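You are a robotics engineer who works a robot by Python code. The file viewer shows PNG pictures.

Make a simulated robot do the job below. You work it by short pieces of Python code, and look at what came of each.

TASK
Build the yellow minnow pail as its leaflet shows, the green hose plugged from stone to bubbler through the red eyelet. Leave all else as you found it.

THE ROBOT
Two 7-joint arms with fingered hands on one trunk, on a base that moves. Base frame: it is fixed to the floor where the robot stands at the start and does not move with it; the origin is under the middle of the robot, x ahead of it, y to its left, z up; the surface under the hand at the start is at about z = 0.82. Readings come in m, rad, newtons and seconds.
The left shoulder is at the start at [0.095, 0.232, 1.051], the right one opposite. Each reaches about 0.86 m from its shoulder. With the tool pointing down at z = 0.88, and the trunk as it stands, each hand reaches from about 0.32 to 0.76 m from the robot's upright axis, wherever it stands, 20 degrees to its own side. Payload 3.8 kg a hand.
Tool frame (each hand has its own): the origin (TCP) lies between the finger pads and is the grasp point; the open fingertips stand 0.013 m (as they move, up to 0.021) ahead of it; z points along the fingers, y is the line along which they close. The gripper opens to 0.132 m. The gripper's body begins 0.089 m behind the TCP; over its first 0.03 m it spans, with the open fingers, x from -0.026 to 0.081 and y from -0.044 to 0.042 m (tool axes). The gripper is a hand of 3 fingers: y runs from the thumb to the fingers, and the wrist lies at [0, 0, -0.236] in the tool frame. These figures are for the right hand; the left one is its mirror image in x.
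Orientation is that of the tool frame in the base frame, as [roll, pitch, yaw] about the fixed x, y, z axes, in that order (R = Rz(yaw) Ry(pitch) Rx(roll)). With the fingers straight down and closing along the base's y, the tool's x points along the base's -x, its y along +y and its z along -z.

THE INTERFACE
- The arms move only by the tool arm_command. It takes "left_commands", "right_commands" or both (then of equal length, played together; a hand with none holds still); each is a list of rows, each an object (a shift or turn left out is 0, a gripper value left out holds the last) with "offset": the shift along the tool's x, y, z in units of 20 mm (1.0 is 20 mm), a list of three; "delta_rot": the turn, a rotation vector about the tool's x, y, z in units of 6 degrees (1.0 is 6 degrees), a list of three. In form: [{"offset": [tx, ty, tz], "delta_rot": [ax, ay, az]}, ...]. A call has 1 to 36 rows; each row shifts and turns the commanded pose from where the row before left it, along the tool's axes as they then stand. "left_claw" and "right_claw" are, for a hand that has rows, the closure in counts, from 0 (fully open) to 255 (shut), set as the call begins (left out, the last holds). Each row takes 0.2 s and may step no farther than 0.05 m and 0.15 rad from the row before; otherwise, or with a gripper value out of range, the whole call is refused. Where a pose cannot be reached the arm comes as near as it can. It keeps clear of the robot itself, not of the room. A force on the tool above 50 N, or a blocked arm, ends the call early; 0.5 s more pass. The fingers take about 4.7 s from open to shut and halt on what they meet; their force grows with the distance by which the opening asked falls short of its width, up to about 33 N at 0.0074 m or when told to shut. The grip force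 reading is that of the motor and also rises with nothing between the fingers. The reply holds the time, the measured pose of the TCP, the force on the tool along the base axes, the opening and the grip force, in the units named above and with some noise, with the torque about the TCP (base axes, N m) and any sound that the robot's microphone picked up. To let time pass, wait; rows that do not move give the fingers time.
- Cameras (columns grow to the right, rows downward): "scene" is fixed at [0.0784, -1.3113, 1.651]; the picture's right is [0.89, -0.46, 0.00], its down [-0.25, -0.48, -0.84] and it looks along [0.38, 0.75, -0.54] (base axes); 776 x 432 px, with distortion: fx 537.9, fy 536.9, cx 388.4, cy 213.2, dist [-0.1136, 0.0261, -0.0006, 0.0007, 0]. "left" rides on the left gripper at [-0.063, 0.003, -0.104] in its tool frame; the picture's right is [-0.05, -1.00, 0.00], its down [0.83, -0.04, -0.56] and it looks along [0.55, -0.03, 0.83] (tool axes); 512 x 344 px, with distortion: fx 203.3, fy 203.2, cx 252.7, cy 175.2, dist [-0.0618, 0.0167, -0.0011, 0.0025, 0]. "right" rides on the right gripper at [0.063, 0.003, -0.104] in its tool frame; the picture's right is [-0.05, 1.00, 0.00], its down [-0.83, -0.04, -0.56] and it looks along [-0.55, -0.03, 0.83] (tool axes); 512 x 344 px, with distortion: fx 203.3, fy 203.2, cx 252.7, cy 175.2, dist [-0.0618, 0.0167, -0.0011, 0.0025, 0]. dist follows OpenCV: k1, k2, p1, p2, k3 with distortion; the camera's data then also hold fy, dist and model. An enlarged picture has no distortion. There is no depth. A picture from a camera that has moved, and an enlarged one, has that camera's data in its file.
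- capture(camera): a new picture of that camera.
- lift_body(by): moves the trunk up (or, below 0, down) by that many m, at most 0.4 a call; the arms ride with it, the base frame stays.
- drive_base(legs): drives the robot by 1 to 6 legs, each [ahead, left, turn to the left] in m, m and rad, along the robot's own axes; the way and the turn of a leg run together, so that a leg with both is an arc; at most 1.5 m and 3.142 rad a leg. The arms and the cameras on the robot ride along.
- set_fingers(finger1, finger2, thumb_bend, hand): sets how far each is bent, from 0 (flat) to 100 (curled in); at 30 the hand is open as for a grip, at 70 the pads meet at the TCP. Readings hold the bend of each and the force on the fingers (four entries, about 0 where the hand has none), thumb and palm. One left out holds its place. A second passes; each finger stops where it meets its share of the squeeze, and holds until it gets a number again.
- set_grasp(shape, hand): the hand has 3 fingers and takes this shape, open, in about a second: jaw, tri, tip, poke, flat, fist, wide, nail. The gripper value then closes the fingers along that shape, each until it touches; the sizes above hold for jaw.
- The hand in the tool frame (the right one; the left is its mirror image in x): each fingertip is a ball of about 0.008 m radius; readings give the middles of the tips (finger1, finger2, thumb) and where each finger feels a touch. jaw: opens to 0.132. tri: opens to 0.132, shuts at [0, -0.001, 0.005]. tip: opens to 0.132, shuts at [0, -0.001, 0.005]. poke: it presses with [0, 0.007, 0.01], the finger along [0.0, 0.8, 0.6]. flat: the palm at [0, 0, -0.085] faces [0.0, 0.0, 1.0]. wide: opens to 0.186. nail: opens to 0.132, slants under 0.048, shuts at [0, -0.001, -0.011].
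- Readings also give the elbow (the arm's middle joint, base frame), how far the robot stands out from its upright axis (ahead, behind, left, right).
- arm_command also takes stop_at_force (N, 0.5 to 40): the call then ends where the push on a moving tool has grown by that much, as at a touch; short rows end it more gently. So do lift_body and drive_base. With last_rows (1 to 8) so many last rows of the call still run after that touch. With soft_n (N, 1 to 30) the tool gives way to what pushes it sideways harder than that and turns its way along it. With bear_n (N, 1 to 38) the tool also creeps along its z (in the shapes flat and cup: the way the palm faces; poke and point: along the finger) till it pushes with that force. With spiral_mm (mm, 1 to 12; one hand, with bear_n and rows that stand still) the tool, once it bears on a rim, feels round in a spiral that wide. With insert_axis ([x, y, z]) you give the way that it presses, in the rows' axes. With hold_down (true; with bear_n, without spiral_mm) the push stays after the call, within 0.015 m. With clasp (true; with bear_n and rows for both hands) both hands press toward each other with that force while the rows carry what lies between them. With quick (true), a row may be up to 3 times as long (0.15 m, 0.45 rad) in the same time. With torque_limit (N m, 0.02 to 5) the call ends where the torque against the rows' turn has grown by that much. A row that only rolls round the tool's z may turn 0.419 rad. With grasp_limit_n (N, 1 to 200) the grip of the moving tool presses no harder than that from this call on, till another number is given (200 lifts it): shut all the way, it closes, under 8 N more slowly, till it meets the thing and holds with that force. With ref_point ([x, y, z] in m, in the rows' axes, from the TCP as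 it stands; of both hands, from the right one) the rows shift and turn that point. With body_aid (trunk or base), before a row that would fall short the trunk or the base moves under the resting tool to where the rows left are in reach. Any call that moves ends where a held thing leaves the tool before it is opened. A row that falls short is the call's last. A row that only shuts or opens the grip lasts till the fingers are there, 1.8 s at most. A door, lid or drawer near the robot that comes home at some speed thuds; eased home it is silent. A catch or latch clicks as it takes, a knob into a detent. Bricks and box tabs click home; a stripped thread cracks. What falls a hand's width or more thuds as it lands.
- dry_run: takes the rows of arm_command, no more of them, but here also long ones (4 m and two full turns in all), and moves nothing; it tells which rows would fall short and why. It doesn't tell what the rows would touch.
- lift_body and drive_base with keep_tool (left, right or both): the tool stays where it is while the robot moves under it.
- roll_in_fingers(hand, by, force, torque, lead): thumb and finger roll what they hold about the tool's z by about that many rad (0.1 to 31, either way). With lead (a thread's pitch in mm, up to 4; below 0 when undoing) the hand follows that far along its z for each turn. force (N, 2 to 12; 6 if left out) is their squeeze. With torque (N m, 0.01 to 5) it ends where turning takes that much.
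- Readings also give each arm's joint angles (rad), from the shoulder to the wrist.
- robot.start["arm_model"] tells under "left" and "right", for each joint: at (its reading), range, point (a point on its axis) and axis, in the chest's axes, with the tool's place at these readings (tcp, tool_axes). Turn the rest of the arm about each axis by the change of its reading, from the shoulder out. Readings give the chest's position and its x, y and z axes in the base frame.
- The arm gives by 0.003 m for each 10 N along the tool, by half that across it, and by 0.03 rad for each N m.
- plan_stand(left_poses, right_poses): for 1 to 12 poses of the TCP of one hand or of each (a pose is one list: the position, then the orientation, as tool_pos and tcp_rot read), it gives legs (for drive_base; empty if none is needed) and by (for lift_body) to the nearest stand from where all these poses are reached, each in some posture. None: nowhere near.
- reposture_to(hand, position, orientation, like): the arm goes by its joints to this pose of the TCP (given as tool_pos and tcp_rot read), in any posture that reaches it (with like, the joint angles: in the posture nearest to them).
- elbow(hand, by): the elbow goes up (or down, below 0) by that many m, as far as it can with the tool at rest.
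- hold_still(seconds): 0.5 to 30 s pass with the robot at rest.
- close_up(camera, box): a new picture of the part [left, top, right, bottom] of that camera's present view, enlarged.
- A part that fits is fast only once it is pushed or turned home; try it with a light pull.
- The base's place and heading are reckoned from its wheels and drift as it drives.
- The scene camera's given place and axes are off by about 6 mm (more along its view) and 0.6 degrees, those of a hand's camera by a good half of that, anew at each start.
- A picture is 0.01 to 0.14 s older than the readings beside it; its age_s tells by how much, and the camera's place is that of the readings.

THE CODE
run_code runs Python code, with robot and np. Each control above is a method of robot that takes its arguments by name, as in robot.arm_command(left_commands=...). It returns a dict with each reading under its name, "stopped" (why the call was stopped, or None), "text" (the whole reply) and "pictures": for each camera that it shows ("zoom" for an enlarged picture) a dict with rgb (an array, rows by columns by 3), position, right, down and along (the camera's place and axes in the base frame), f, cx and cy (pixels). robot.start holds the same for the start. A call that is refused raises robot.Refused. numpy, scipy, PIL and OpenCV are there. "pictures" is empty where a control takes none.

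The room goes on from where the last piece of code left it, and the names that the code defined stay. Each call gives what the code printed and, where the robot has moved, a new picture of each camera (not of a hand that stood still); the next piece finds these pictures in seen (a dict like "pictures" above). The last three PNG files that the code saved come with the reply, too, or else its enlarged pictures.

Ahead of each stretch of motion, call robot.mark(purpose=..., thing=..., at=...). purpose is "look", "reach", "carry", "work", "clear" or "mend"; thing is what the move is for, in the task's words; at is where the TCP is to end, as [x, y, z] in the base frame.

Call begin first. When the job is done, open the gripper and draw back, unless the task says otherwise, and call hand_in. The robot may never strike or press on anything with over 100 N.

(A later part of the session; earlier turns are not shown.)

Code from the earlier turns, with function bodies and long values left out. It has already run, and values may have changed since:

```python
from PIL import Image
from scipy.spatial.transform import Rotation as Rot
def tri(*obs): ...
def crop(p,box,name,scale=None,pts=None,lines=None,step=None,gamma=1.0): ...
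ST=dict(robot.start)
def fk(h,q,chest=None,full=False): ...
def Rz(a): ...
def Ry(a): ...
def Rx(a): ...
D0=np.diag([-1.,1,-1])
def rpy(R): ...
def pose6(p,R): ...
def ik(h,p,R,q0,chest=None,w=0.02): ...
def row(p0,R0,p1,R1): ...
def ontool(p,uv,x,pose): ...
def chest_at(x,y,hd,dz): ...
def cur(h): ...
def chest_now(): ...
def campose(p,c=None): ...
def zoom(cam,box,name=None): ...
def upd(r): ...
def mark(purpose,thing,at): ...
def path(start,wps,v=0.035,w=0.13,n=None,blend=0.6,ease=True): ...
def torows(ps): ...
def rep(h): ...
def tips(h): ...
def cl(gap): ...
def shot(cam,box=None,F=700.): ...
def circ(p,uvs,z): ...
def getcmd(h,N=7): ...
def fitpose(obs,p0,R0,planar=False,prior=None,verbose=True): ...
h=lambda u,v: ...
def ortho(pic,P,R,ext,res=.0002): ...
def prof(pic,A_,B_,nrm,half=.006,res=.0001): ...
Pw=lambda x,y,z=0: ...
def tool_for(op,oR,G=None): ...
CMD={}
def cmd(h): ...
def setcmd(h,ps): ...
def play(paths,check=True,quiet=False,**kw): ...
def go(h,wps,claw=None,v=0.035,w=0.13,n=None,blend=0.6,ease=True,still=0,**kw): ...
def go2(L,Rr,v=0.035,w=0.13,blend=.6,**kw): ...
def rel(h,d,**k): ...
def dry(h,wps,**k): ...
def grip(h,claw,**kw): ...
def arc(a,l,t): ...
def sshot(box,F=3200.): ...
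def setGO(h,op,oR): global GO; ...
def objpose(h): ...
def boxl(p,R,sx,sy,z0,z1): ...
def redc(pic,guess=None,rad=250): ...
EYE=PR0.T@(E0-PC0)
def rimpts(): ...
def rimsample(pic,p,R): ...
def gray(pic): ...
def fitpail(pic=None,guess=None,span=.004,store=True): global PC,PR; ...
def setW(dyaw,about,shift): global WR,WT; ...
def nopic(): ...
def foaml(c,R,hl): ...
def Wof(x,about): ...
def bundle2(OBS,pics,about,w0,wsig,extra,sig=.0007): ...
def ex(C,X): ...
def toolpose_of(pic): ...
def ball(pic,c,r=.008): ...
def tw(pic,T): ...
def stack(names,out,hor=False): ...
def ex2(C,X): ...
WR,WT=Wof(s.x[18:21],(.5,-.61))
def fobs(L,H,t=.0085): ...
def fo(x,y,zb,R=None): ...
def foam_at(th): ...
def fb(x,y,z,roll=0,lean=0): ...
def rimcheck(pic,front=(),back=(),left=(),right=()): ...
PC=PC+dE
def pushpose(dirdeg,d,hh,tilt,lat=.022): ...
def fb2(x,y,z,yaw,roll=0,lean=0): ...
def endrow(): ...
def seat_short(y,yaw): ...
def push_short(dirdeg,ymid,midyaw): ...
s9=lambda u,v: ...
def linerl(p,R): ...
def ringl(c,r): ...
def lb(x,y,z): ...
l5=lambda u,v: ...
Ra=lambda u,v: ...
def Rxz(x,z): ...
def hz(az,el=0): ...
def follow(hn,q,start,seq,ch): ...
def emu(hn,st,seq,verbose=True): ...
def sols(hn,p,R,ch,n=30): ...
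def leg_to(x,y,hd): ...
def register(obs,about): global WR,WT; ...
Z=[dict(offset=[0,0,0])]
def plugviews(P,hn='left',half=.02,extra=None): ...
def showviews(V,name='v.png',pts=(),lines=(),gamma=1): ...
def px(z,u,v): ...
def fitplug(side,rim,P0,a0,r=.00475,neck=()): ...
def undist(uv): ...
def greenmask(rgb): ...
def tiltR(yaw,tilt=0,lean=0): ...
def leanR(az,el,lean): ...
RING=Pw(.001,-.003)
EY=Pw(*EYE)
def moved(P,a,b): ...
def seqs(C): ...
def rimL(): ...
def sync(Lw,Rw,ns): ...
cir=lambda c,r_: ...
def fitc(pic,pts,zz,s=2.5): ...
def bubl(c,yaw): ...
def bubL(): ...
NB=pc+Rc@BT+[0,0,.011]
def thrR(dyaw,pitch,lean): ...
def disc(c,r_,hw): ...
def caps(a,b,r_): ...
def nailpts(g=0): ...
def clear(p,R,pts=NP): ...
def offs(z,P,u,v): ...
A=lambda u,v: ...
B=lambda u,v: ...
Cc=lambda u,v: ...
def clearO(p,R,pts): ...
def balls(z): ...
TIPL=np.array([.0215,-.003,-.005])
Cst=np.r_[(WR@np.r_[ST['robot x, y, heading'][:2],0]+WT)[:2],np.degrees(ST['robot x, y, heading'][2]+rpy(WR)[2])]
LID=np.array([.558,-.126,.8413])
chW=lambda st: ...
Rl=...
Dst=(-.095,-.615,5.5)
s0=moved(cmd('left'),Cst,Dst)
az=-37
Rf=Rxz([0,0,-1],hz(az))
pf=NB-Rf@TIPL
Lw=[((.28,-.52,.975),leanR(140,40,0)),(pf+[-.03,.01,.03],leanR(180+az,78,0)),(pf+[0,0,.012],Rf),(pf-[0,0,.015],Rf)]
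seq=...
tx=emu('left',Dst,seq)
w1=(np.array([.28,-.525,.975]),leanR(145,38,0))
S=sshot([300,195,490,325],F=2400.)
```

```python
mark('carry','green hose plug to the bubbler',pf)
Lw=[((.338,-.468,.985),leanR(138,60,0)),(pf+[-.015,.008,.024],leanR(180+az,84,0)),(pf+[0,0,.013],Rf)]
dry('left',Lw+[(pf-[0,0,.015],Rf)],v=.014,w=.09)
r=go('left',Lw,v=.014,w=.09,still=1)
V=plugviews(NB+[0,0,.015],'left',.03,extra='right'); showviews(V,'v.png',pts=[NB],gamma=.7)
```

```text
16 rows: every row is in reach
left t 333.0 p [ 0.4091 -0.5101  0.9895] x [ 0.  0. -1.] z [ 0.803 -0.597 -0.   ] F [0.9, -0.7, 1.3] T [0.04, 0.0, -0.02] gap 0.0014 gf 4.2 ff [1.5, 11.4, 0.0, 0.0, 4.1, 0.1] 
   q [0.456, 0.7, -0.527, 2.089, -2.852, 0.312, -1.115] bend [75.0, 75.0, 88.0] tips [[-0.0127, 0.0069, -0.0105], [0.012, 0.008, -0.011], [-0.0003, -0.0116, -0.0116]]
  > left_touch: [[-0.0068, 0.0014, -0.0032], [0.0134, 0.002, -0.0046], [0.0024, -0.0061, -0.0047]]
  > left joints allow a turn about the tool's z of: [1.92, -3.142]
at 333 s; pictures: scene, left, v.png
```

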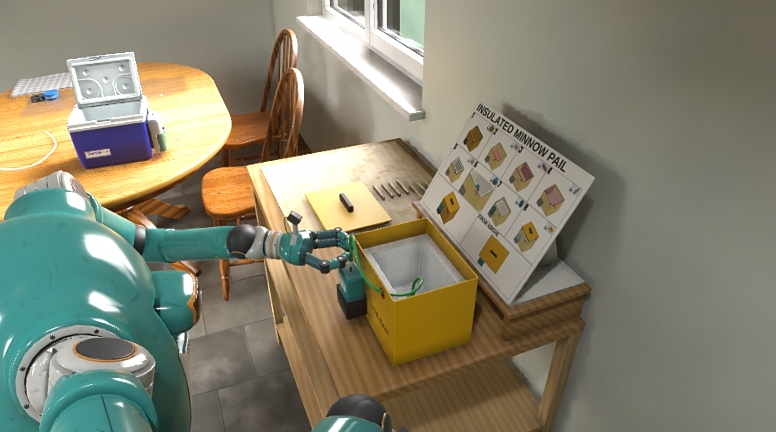

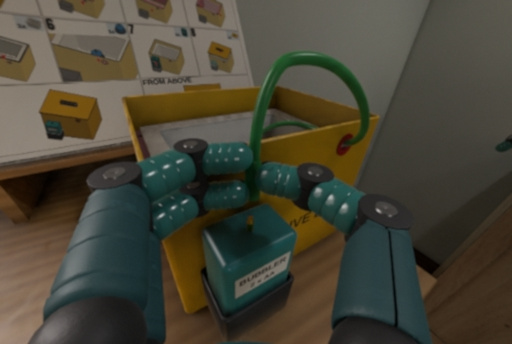

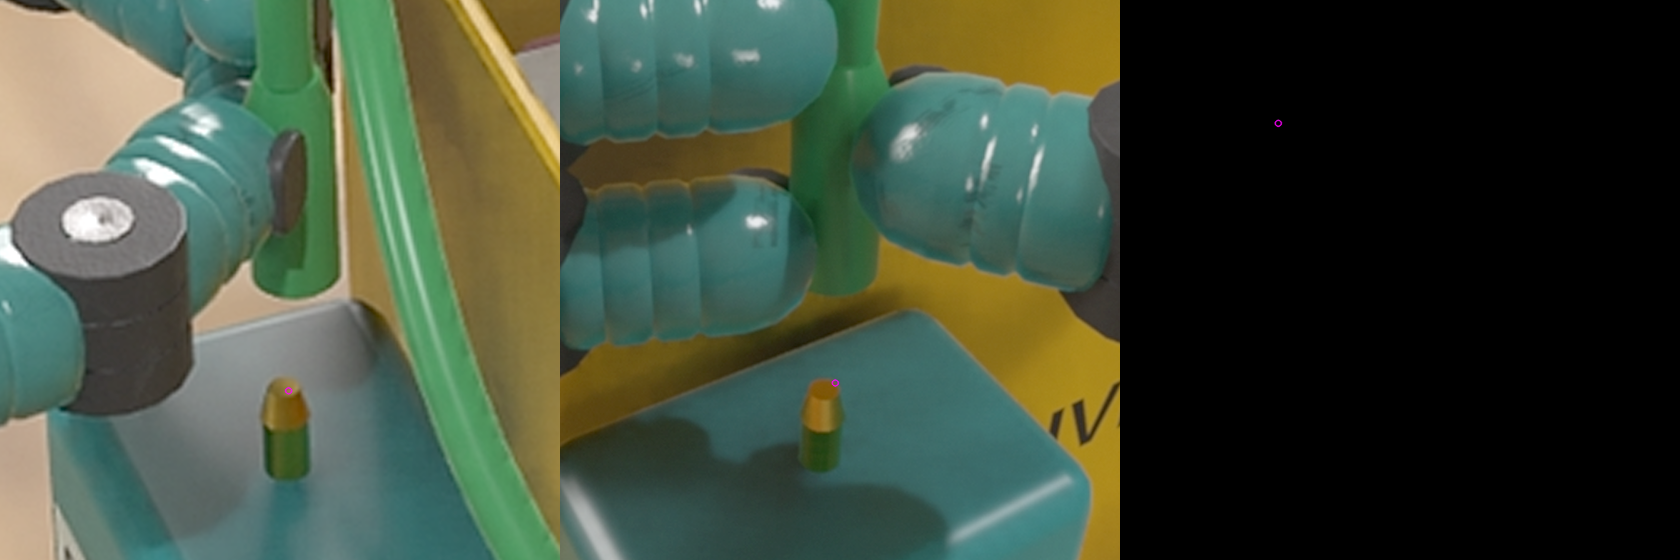

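```python
a,b=V[:2]; oa,ob=offs(a,NB,283,387),offs(b,NB,824,389)
side=[A(333,100),A(336,180),A(339,262),A(245,105),A(252,268),B(792,130),B(791,180),B(879,240),B(878,260)]
rim=[A(297,298),A(265,288),A(328,288),B(838,295),B(865,286),B(815,291)]
Pt,at=fitplug(side,rim,NB+[0,0,.013],[0,0,-1],neck=[A(286,76)])
pc,Rc=cur('left'); print('rel',(Pt-NB).round(4),'tool tip',(Pt-pc)@Rc,'axis',(at@Rc).round(3))
print('nipple base',tri(A(287,466),B(820,459))[0]-NB)
```

```text
tip [ 0.4036 -0.5109  0.9654] axis [-0.052 -0.009 -0.999] res [-0.21  0.14  0.5   0.   -0.72 -0.36 -0.23 -0.03 -0.05 -1.58  0.83  1.6  -1.64  1.23 -0.5  -0.3  -1.04 -1.43]
rel [ 0.0008 -0.0012  0.0104] tool tip [ 0.0241 -0.0039 -0.004 ] axis [ 0.999 -0.039 -0.036]
nipple base [-0.0001  0.0001 -0.0112]
at 333 s; pictures: none, as the robot has not moved
```

```python
Q,e=tri(A(295.5,270.6),B(835,268.5)); print((Q-NB).round(4),e,(Q-pc)@Rc)
N2,e=tri(A(286,76),B(848,57)); print((N2-NB).round(4),e,(N2-pc)@Rc)
V=plugviews(NB+[0,0,.017],'left',.022); 
showviews(V,'v.png',gamma=.7); im=Image.open('v.png'); im.resize((1680,840),Image.BICUBIC).save('v.png')
```

```text
[ 0.0014 -0.0014  0.0162] [0.0002, 0.0002] [ 0.0183 -0.0037 -0.0032]
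[ 0.0016 -0.0014  0.0421] [0.0002, 0.0002] [-0.0076 -0.0035 -0.0032]
at 333 s; pictures: v.png
```

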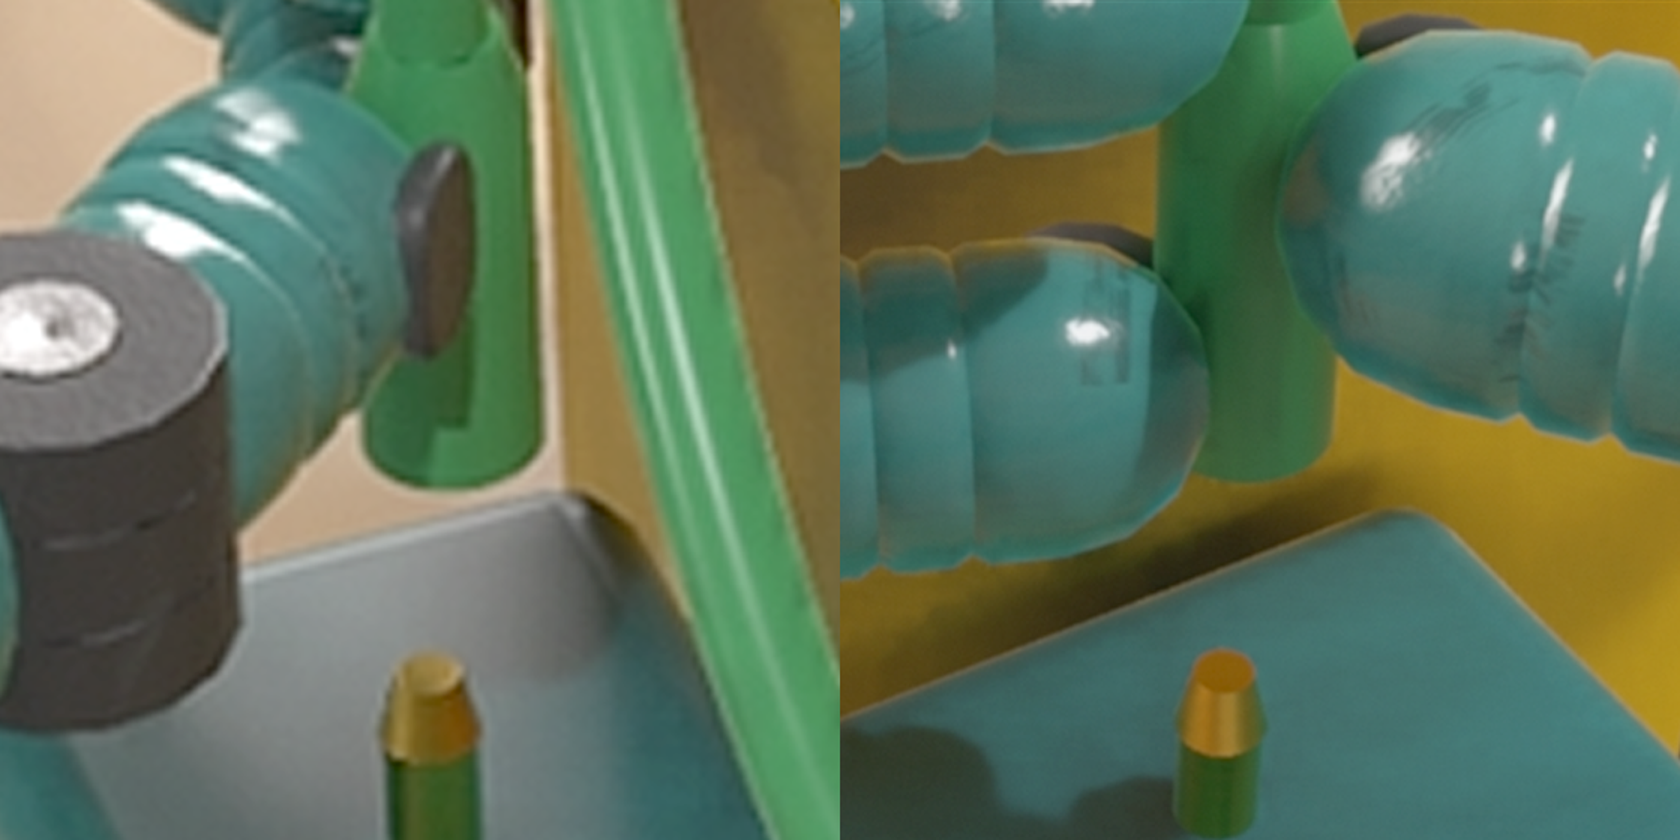

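```python
TL=(Q-pc)@Rc
p0,R0=cmd('left'); print(p0-pc)
R1=Rot.from_rotvec(R0[:,2]*np.radians(1.5)).as_matrix()@Rot.from_rotvec(R0[:,1]*np.radians(1.5)).as_matrix()@R0; print(R1.round(3))
tipc=p0+R0@TL+(NB-Q)+[0,0,.003]; p1=tipc-R1@TL
mark('work','green hose plug onto the bubbler',p1-[0,0,.014])
dry('left',[(p1,R1),(p1-[0,0,.02],R1)],v=.003)
r=go('left',[(p1,R1)],n=5,still=1)
V=plugviews(NB+[0,0,.005],'left',.02); showviews(V,'v.png',gamma=.7)
```

```text
[-0.0004 -0.0002  0.    ]
[[-0.005  0.602  0.799]
 [ 0.037  0.798 -0.601]
 [-0.999  0.026 -0.026]]
13 rows: every row is in reach
left t 334.3 p [ 0.4066 -0.5091  0.9743] x [-0.005  0.03  -1.   ] z [ 0.8   -0.599 -0.022] F [0.7, 0.6, -0.5] T [0.03, -0.03, 0.03] gap 0.0014 gf 5.3 ff [1.5, 30.6, 0.0, 0.1, 4.1, 0.0] 
   q [0.421, 0.663, -0.497, 2.077, -2.726, 0.325, -1.304] bend [75.0, 75.0, 88.0] tips [[-0.0127, 0.0069, -0.0105], [0.012, 0.008, -0.011], [-0.0003, -0.0116, -0.0116]]
  > left_touch: [[-0.0069, 0.0013, -0.0037], [0.0127, 0.0019, -0.0048], [0.0021, -0.0062, -0.0059]]
  > left joints allow a turn about the tool's z of: [1.745, -2.793]
at 334 s; pictures: scene, left, v.png
```

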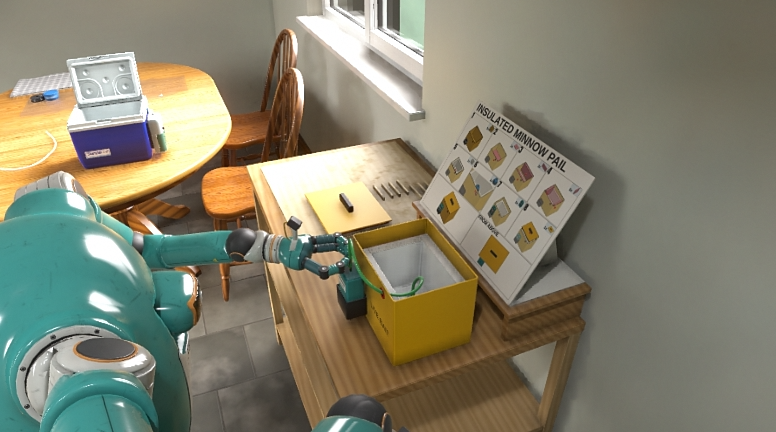

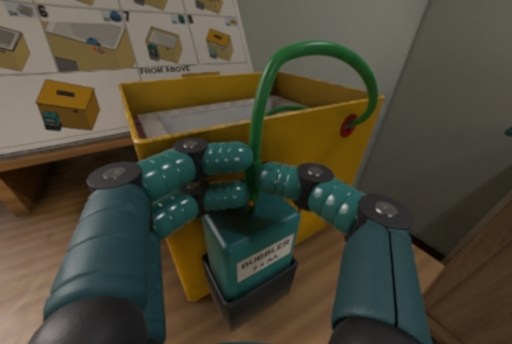

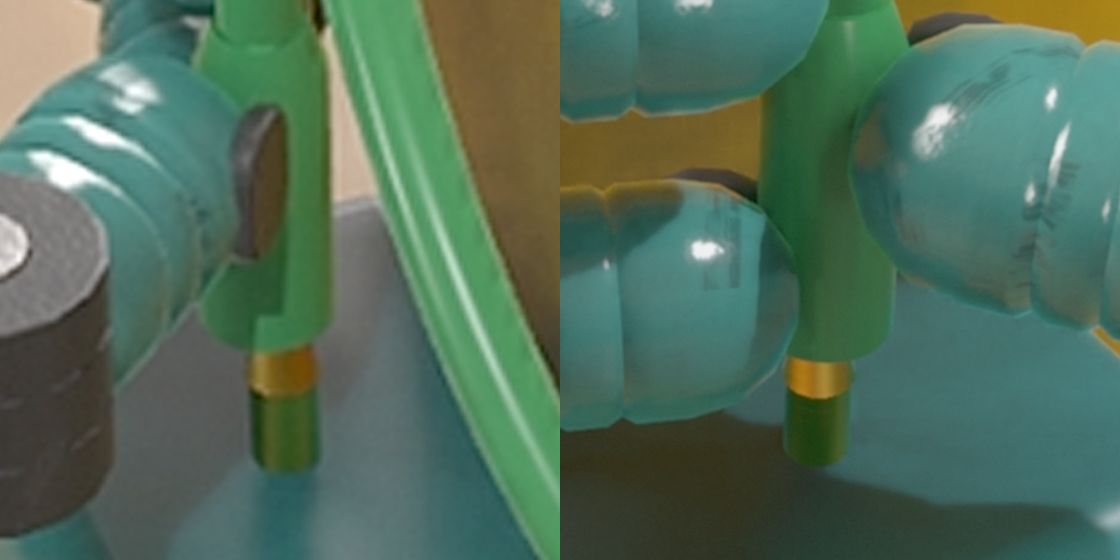

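```python
p0,R0=cmd('left'); d=np.array([.00076,-.0003,0])
r=go('left',[(p0+d+[0,0,-.0012],None),(p0+d+[0,0,-.010],None)],v=.0018,ease=False,blend=0,stop_at_force=7)
V=plugviews(NB+[0,0,.0],'left',.02); showviews(V,'v.png',gamma=.7)
```

```text
left t 336.0 p [ 0.4064 -0.5091  0.9675] x [-0.003  0.029 -1.   ] z [ 0.801 -0.598 -0.019] F [-0.5, 0.4, 3.3] T [0.02, 0.05, 0.0] gap 0.0015 gf 5.0 ff [1.8, 36.3, 0.0, 0.1, 4.7, 0.0] 
   q [0.382, 0.592, -0.447, 2.053, -2.559, 0.335, -1.536] bend [75.0, 75.0, 88.0] tips [[-0.0127, 0.0069, -0.0105], [0.012, 0.0083, -0.012], [-0.0003, -0.0116, -0.0116]]
  > left_touch: [[-0.0068, 0.0007, -0.0045], [0.0121, 0.0019, -0.0046], [0.003, -0.0049, -0.006]]
  > left joints allow a turn about the tool's z of: [1.745, -2.443]
at 336 s; pictures: scene, left, v.png
```

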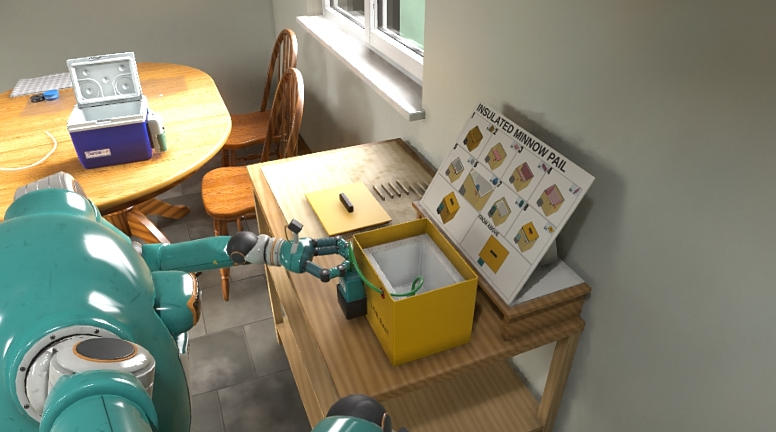

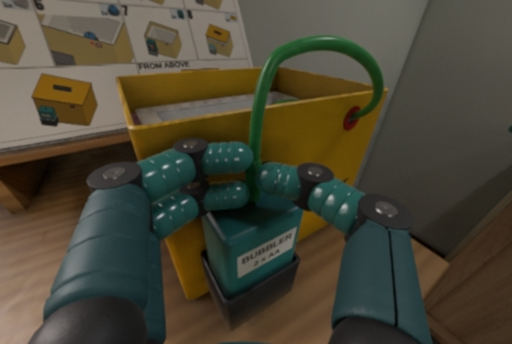

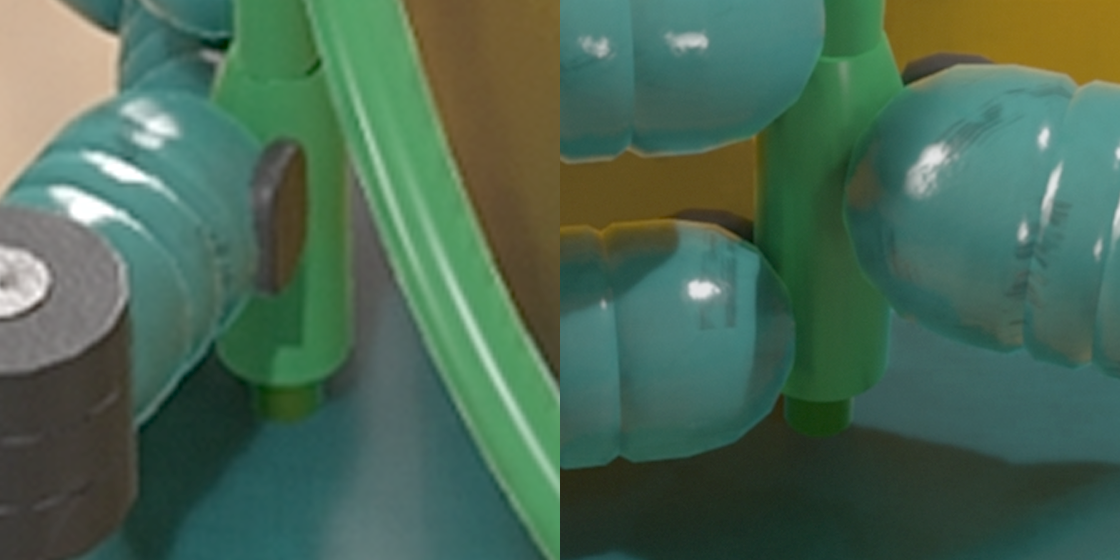

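```python
p0,R0=cmd('left'); print(p0)
r=go('left',[(p0+[0,0,-.0075],None)],n=6,ease=False,stop_at_force=8,still=1)
V=plugviews(NB+[0,0,-.003],'left',.02); showviews(V,'v.png',gamma=.6)
```

```text
[ 0.408  -0.5098  0.9664]
left t 337.6 p [ 0.4067 -0.5084  0.9626] x [-0.002  0.031 -1.   ] z [ 0.797 -0.603 -0.02 ] F [0.3, 1.9, 6.1] T [0.02, 0.03, -0.01] gap 0.0014 gf 4.4 ff [2.1, 39.7, 0.1, 0.1, 4.4, 0.1] 
   q [0.367, 0.569, -0.433, 2.039, -2.499, 0.333, -1.62] bend [75.0, 75.0, 88.0] tips [[-0.0127, 0.0069, -0.0105], [0.012, 0.0083, -0.012], [-0.0003, -0.0119, -0.011]]
  > left_touch: [[-0.0066, 0.0007, -0.0044], [0.0126, 0.0028, -0.0049], [0.0032, -0.006, -0.0056]]
  > left joints allow a turn about the tool's z of: [1.745, -2.443]
  > heard: snap
at 338 s; pictures: scene, left, v.png
```

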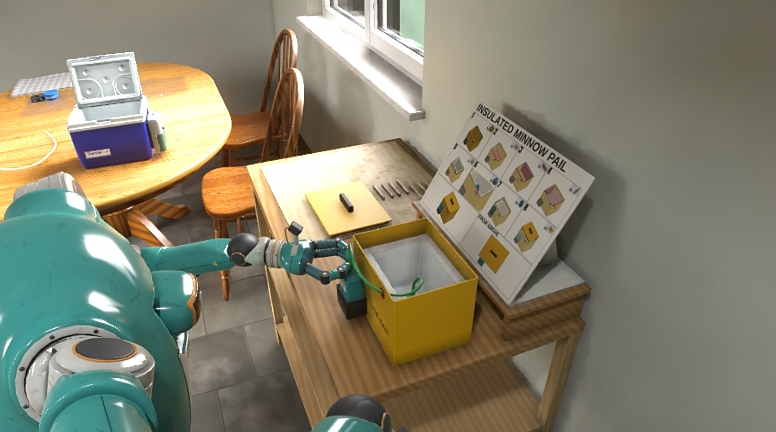

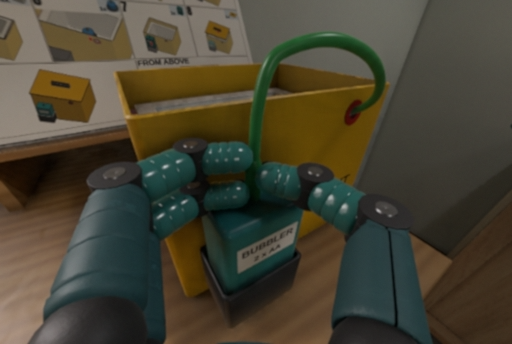

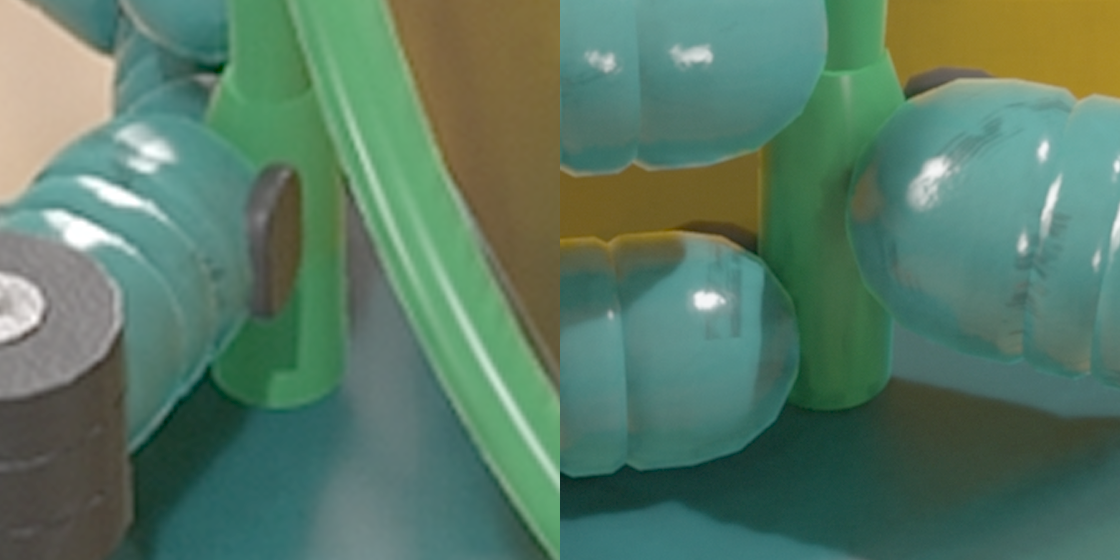

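```python
p0,R0=cmd('left'); print(p0)
S0=zoom('scene',[300,245,429,317])
r=go('left',[(np.r_[p0[:2]+[-.0006,.0007],.9665],None)],n=4,ease=False,still=2)
S1=zoom('scene',[300,245,429,317])
crop(S0,[150,20,450,432],'v1.png',scale=2,gamma=.7); crop(S1,[150,20,450,432],'v2.png',scale=2,gamma=.7); stack(['v1.png','v2.png'],'v.png',True)
```

```text
[ 0.408  -0.5098  0.9589]
left t 338.9 p [ 0.4062 -0.5084  0.9678] x [-0.007  0.033 -0.999] z [ 0.8   -0.599 -0.025] F [-0.5, 0.5, -2.1] T [0.0, 0.01, 0.01] gap 0.0014 gf 4.9 ff [1.4, 38.4, 0.0, 0.0, 4.5, 0.1] 
   q [0.368, 0.569, -0.422, 2.053, -2.501, 0.358, -1.611] bend [75.0, 75.0, 88.0] tips [[-0.0127, 0.0069, -0.0105], [0.012, 0.0083, -0.012], [-0.0003, -0.0119, -0.011]]
  > left_touch: [[-0.0078, 0.0011, -0.004], [0.0122, 0.002, -0.0048], [0.0029, -0.0061, -0.0056]]
  > left joints allow a turn about the tool's z of: [1.745, -2.443]
v1.png origin 150 20 scale 2
v2.png origin 150 20 scale 2
at 339 s; pictures: scene, left, v.png
```

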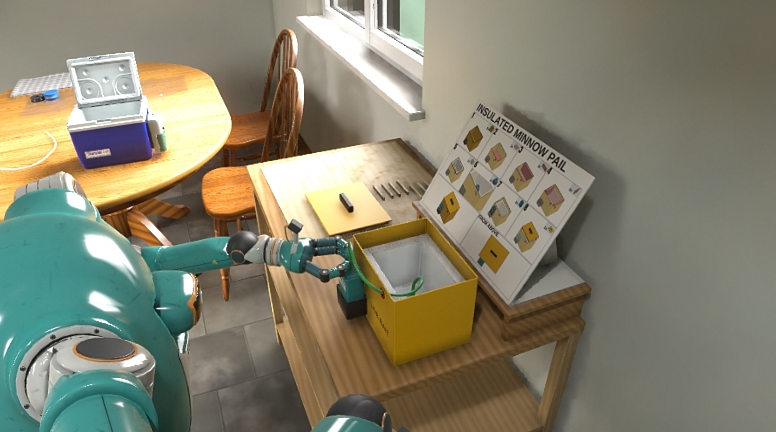

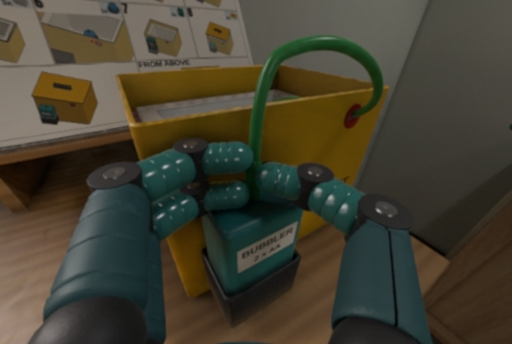

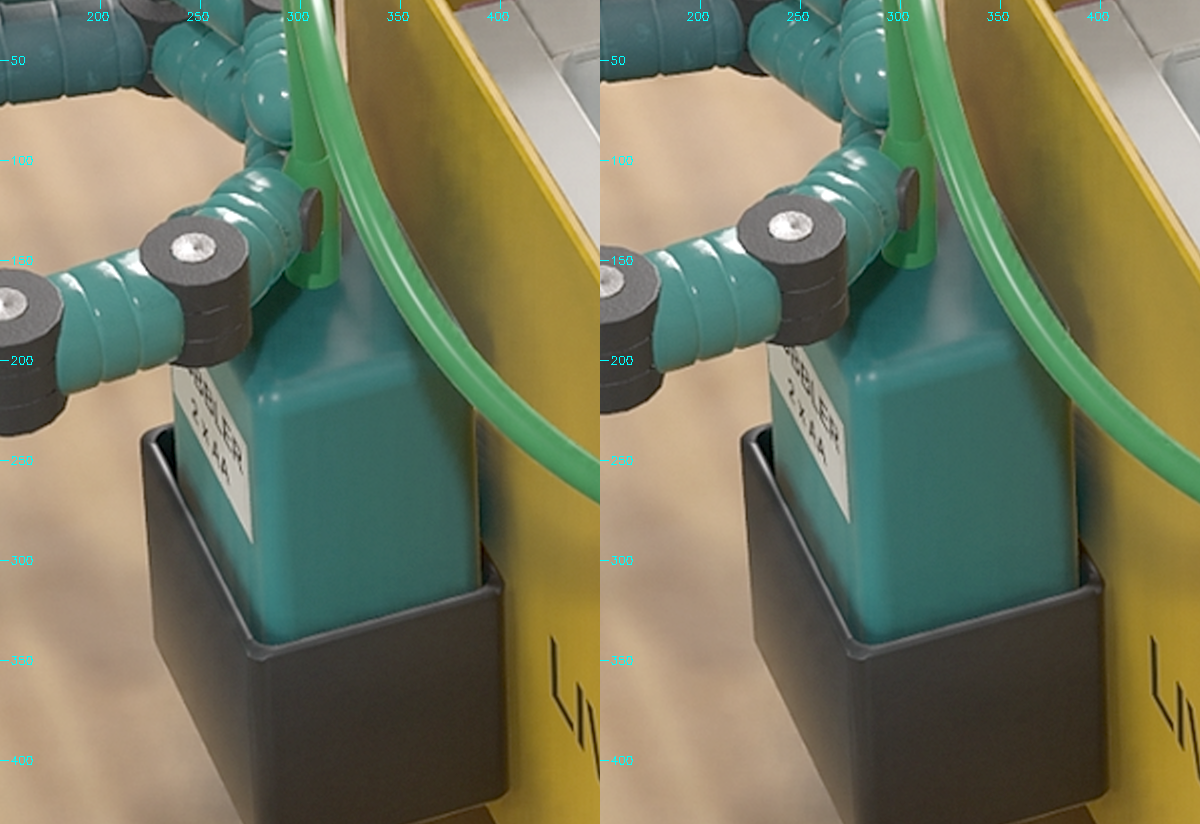

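```python
p0,R0=cmd('left')
r=go('left',[(np.r_[p0[:2],.9612],None)],n=3,ease=False)
mark('clear','green hose plug',p0-R0[:,2]*.05)
r=upd(robot.arm_command(left_commands=Z*2,left_claw=cl(.016))); rep('left')
V=plugviews(NB+[0,0,-.003],'left',.045); showviews(V,'v.png',gamma=.6)
```

```text
left t 340.1 p [ 0.4077 -0.5075  0.9617] x [-0.004  0.033 -0.999] z [ 0.8   -0.6   -0.023] F [-0.1, 0.7, 3.1] T [0.01, 0.0, 0.0] gap 0.0014 gf 5.3 ff [1.7, 38.7, 0.0, 0.0, 4.4, 0.0] 
   q [0.367, 0.571, -0.431, 2.04, -2.499, 0.337, -1.618] bend [75.0, 75.0, 88.0] tips [[-0.0127, 0.0069, -0.0105], [0.012, 0.0083, -0.012], [-0.0003, -0.0119, -0.011]]
  > left_touch: [[-0.0077, 0.0012, -0.0041], [0.0125, 0.0021, -0.0057], [0.0032, -0.0065, -0.0061]]
  > left joints allow a turn about the tool's z of: [1.745, -2.443]
left t 341.4 p [ 0.4056 -0.5103  0.9629] x [-0.004  0.03  -1.   ] z [ 0.797 -0.604 -0.021] F [-3.8, -2.6, 5.4] T [0.0, 0.0, 0.02] gap 0.0158 gf 0.1 ff [0.1, 37.9, 0.1, 0.1, 0.0, 0.1] 
   q [0.363, 0.569, -0.433, 2.044, -2.499, 0.337, -1.618] bend [71.0, 72.0, 55.0] tips [[-0.0117, 0.0168, -0.0098], [0.0124, 0.0147, -0.012], [0.0003, -0.0164, -0.0124]]
  > left_touch: [-, [0.0119, 0.0098, -0.0049], -]
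  > left joints allow a turn about the tool's z of: [1.745, -2.443]
at 341 s; pictures: scene, left, v.png
```

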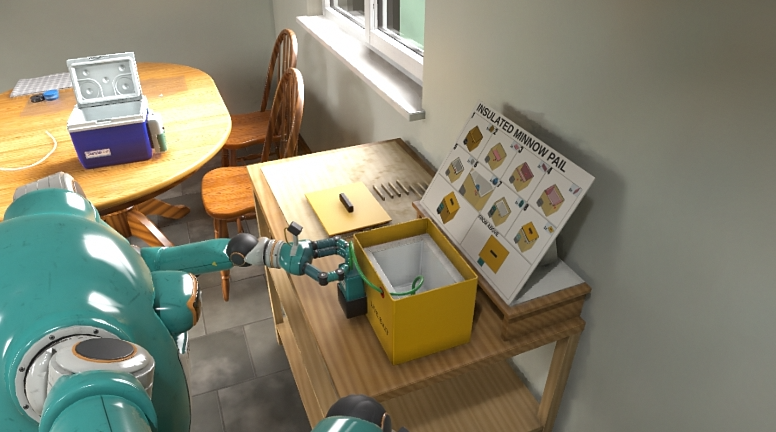

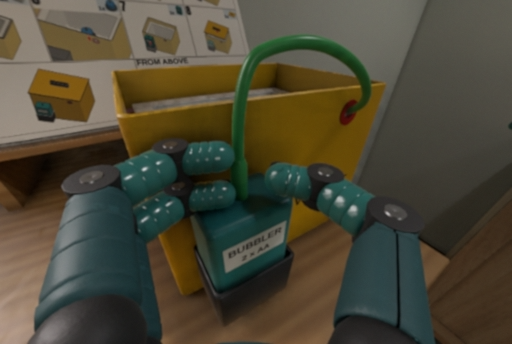

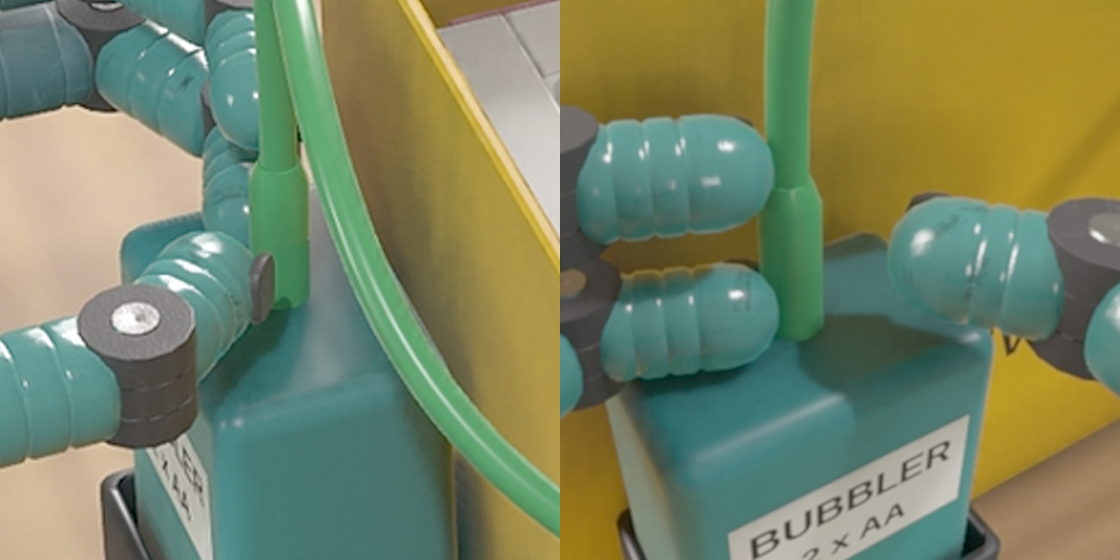

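```python
mark('mend','green hose plug (fingernail caught on it)',cur('left')[0])
for i in range(2):
    r=upd(robot.hold_still(seconds=1.5)); print(ST['time'],ST['left_wrist_force'],ST['left_wrist_torque'],ST['left_finger forces'],ST['left_tool_pos'],ST.get('left_touch'))
_=fitpail(store=False)
V=plugviews(NB+[0,0,-.003],'left',.02); showviews(V,'v.png',gamma=.6)
```

```text
343.0 [1.9, 1.3, 2.7] [0.09, -0.02, 0.0] [0.0, 2.8, 0.0, 0.0, 0.1, 0.0] [0.4091, -0.5089, 0.962] [None, [0.0189, 0.0225, -0.0103], None]
344.5 [1.4, 1.3, 3.4] [0.07, -0.08, -0.03] [0.0, 2.8, 0.0, 0.0, 0.1, 0.0] [0.4093, -0.5089, 0.9621] [None, [0.0173, 0.0197, -0.0118], None]
pail [ 0.5092 -0.5793  0.9965] yaw -6.01 score 0.6 moved [ 0.0074 -0.0077]
at 344 s; pictures: scene, v.png
```

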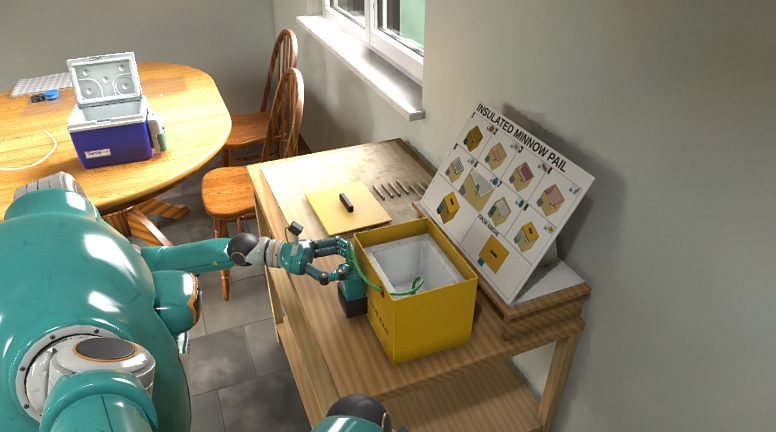

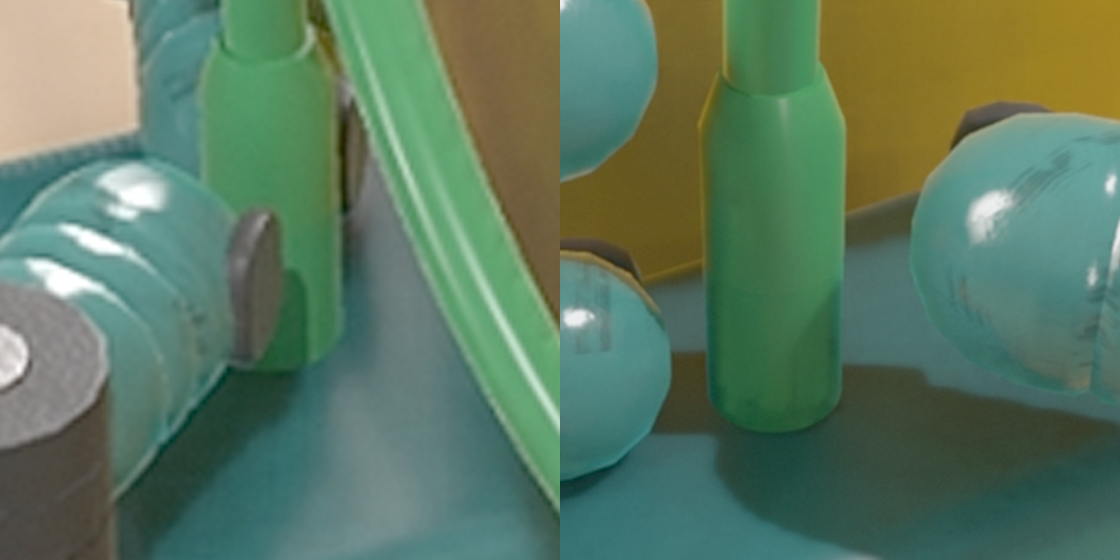

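```python
CMD.pop('left',None); p0,R0=cmd('left'); print(p0)
pe=p0-R0[:,2]*.06+[0,.015,.035]
mark('clear','green hose plug',pe)
r=go('left',[(p0+[0,0,.007]-R0[:,2]*.002,R0),(p0+[0,0,.012]-R0[:,2]*.025,R0),(pe,leanR(138,78,0))],v=.009,w=.06,blend=.4)
_=fitpail(); EY=Pw(*EYE); RING=Pw(.001,-.003); RING[2]=.846
S=sshot([300,195,490,325],F=2400.); crop(S,[0,0,S['rgb'].shape[1],S['rgb'].shape[0]],'a.png',lines=rimL(),pts=[EY,NB,RING+[0,0,.033],RING+[0,0,.059]],gamma=.8)
Lp=shot('left',[60,0,460,280],F=600.); crop(Lp,[0,0,Lp['rgb'].shape[1],Lp['rgb'].shape[0]],'b.png',lines=rimL(),pts=[EY,NB],gamma=.7)
```

```text
[ 0.4074 -0.508   0.9611]
left t 347.8 p [ 0.359  -0.4569  0.9986] x [-0.152  0.136 -0.979] z [ 0.728 -0.655 -0.203] F [-0.4, -0.4, 0.5] T [-0.02, 0.02, 0.0] gap 0.0157 gf 0.0 ff [0.0, 0.0, 0.1, 0.0, 0.1, 0.1] 
   q [0.354, 0.922, -0.321, 2.26, -2.213, 0.511, -1.517] bend [71.0, 71.0, 55.0] tips [[-0.0117, 0.0168, -0.0098], [0.0121, 0.0162, -0.0114], [0.0003, -0.0164, -0.0124]]
  > left joints allow a turn about the tool's z of: [2.269, -4.189]
pail [ 0.5093 -0.5792  0.9965] yaw -6.04 score 0.61 moved [ 0.0075 -0.0076]
a.png origin 0 0 scale 1.1299435028248588
b.png origin 0 0 scale 0.9332376166547021
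at 348 s; pictures: scene, left, a.png, b.png
```

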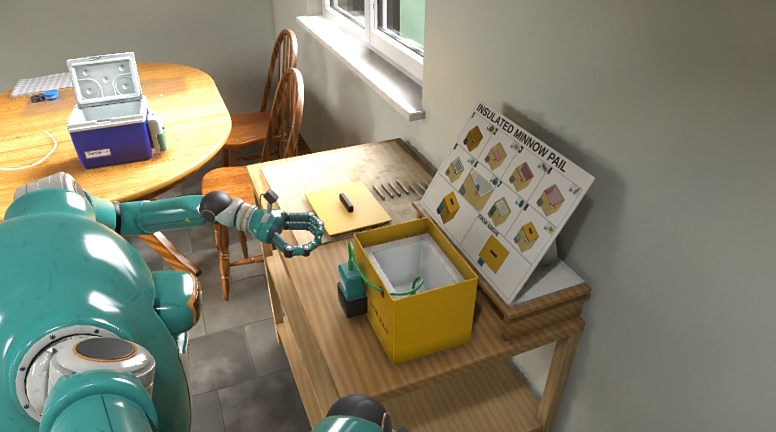

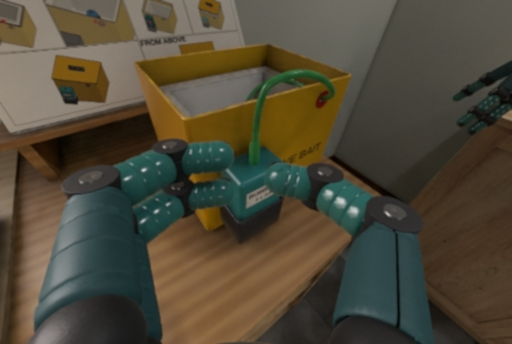

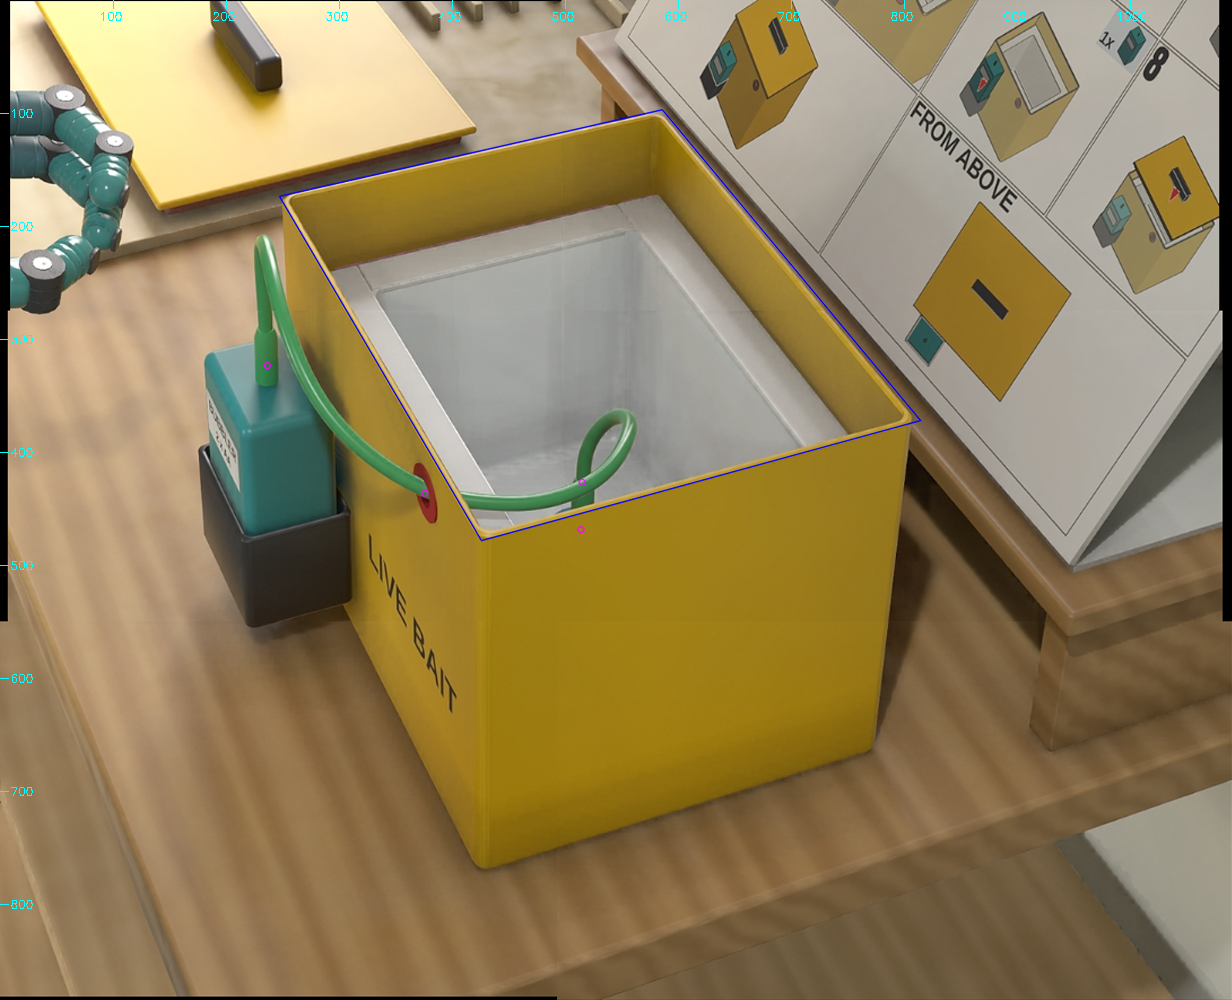

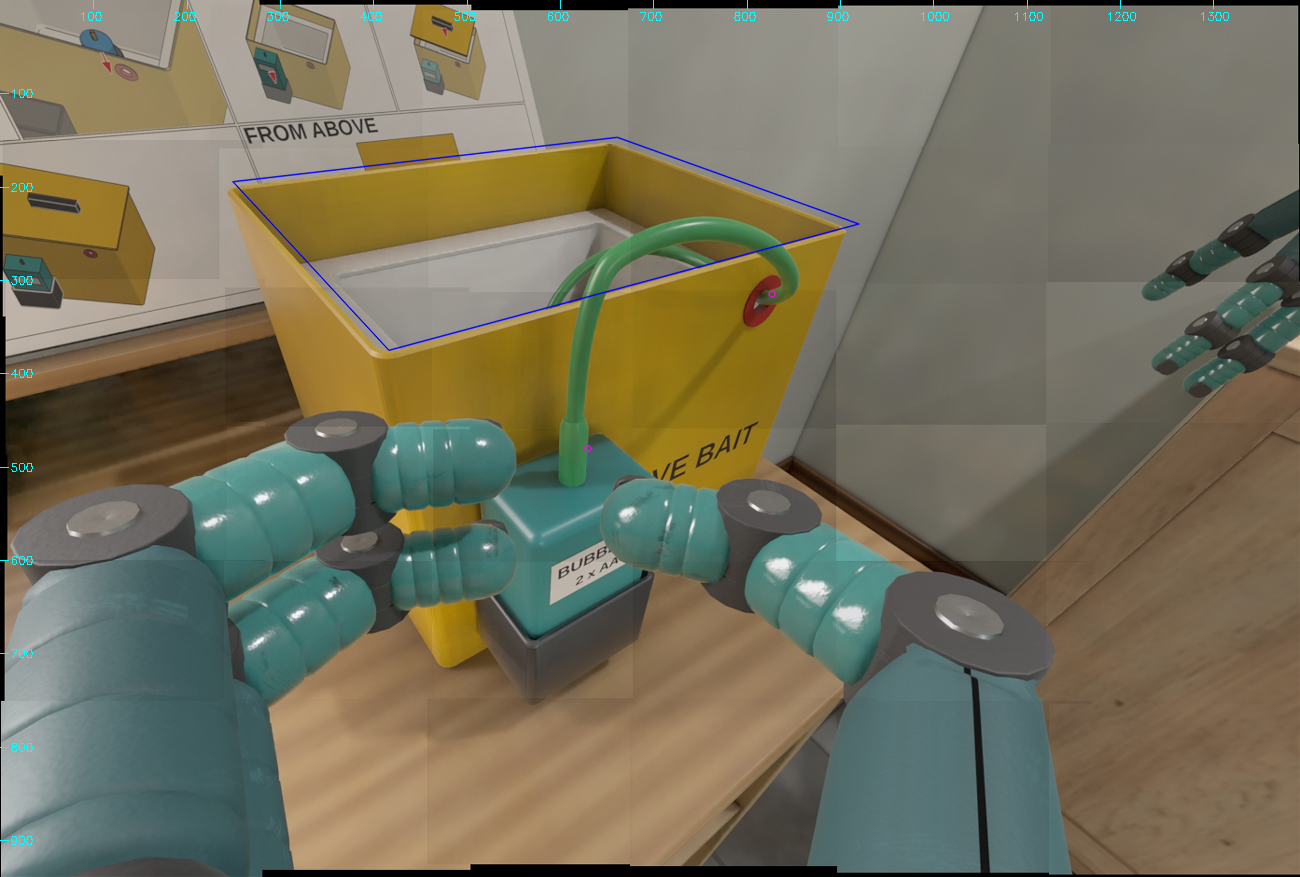

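```python
z=zoom('scene',[350,250,479,322]); crop(z,[250,120,550,330],'a.png',scale=3.5,pts=[RING+[0,0,.033],RING+[0,0,.059]],lines=[[RING+[.00475*s*.86,-.00475*s*.5,.033],RING+[.00475*s*.86,-.00475*s*.5,.055]] for s in(-1,1)],gamma=.7)
Dnow=np.r_[(WR@np.r_[ST['robot x, y, heading'][:2],0]+WT)[:2],np.degrees(ST['robot x, y, heading'][2]+rpy(WR)[2])]; print(Dnow)
for Est in [(.0,-.57,2),(.02,-.56,0),(.02,-.60,5.5)]:
  for yaw in [-94,86]:
    Rl=Rz(yaw)@D0; s0=moved(cmd('left'),Dnow,Est)
    seq=[('p',q) for q in path(s0,[(LID+[0,0,.10],Rl)],n=12)]+[('l',(LID+[0,0,.016],Rl)),('l',(LID+[0,0,.10],Rl)),('l',(LID+[-.03,-.12,.23],Rl)),('l',(PC+[0,0,.07],Rz(-2)@Rl)),('l',(PC+[0,0,.015],Rz(-2)@Rl))]
    print(Est,yaw,emu('left',Est,seq,False)[:170])
```

```text
a.png origin 250 120 scale 3.5
[-0.0916 -0.6154  5.4352]
(0.0, -0.57, 2) -94 left hand would fall short: row 13, 14, 15 (row 13: joint 7 at its end (1 is at the shoulder); short by 0.008 m and 0.035 rad; another posture of the arm reaches the last
(0.0, -0.57, 2) 86 every row is in reach
(0.02, -0.56, 0) -94 every row is in reach
(0.02, -0.56, 0) 86 every row is in reach
(0.02, -0.6, 5.5) -94 left hand would fall short: row 12, 13, 14, 15 (row 12: joint 7 at its end (1 is at the shoulder); short by 0.012 m and 0.052 rad; another posture of the arm reaches the 
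(0.02, -0.6, 5.5) 86 every row is in reach
at 348 s; pictures: scene, a.png
```

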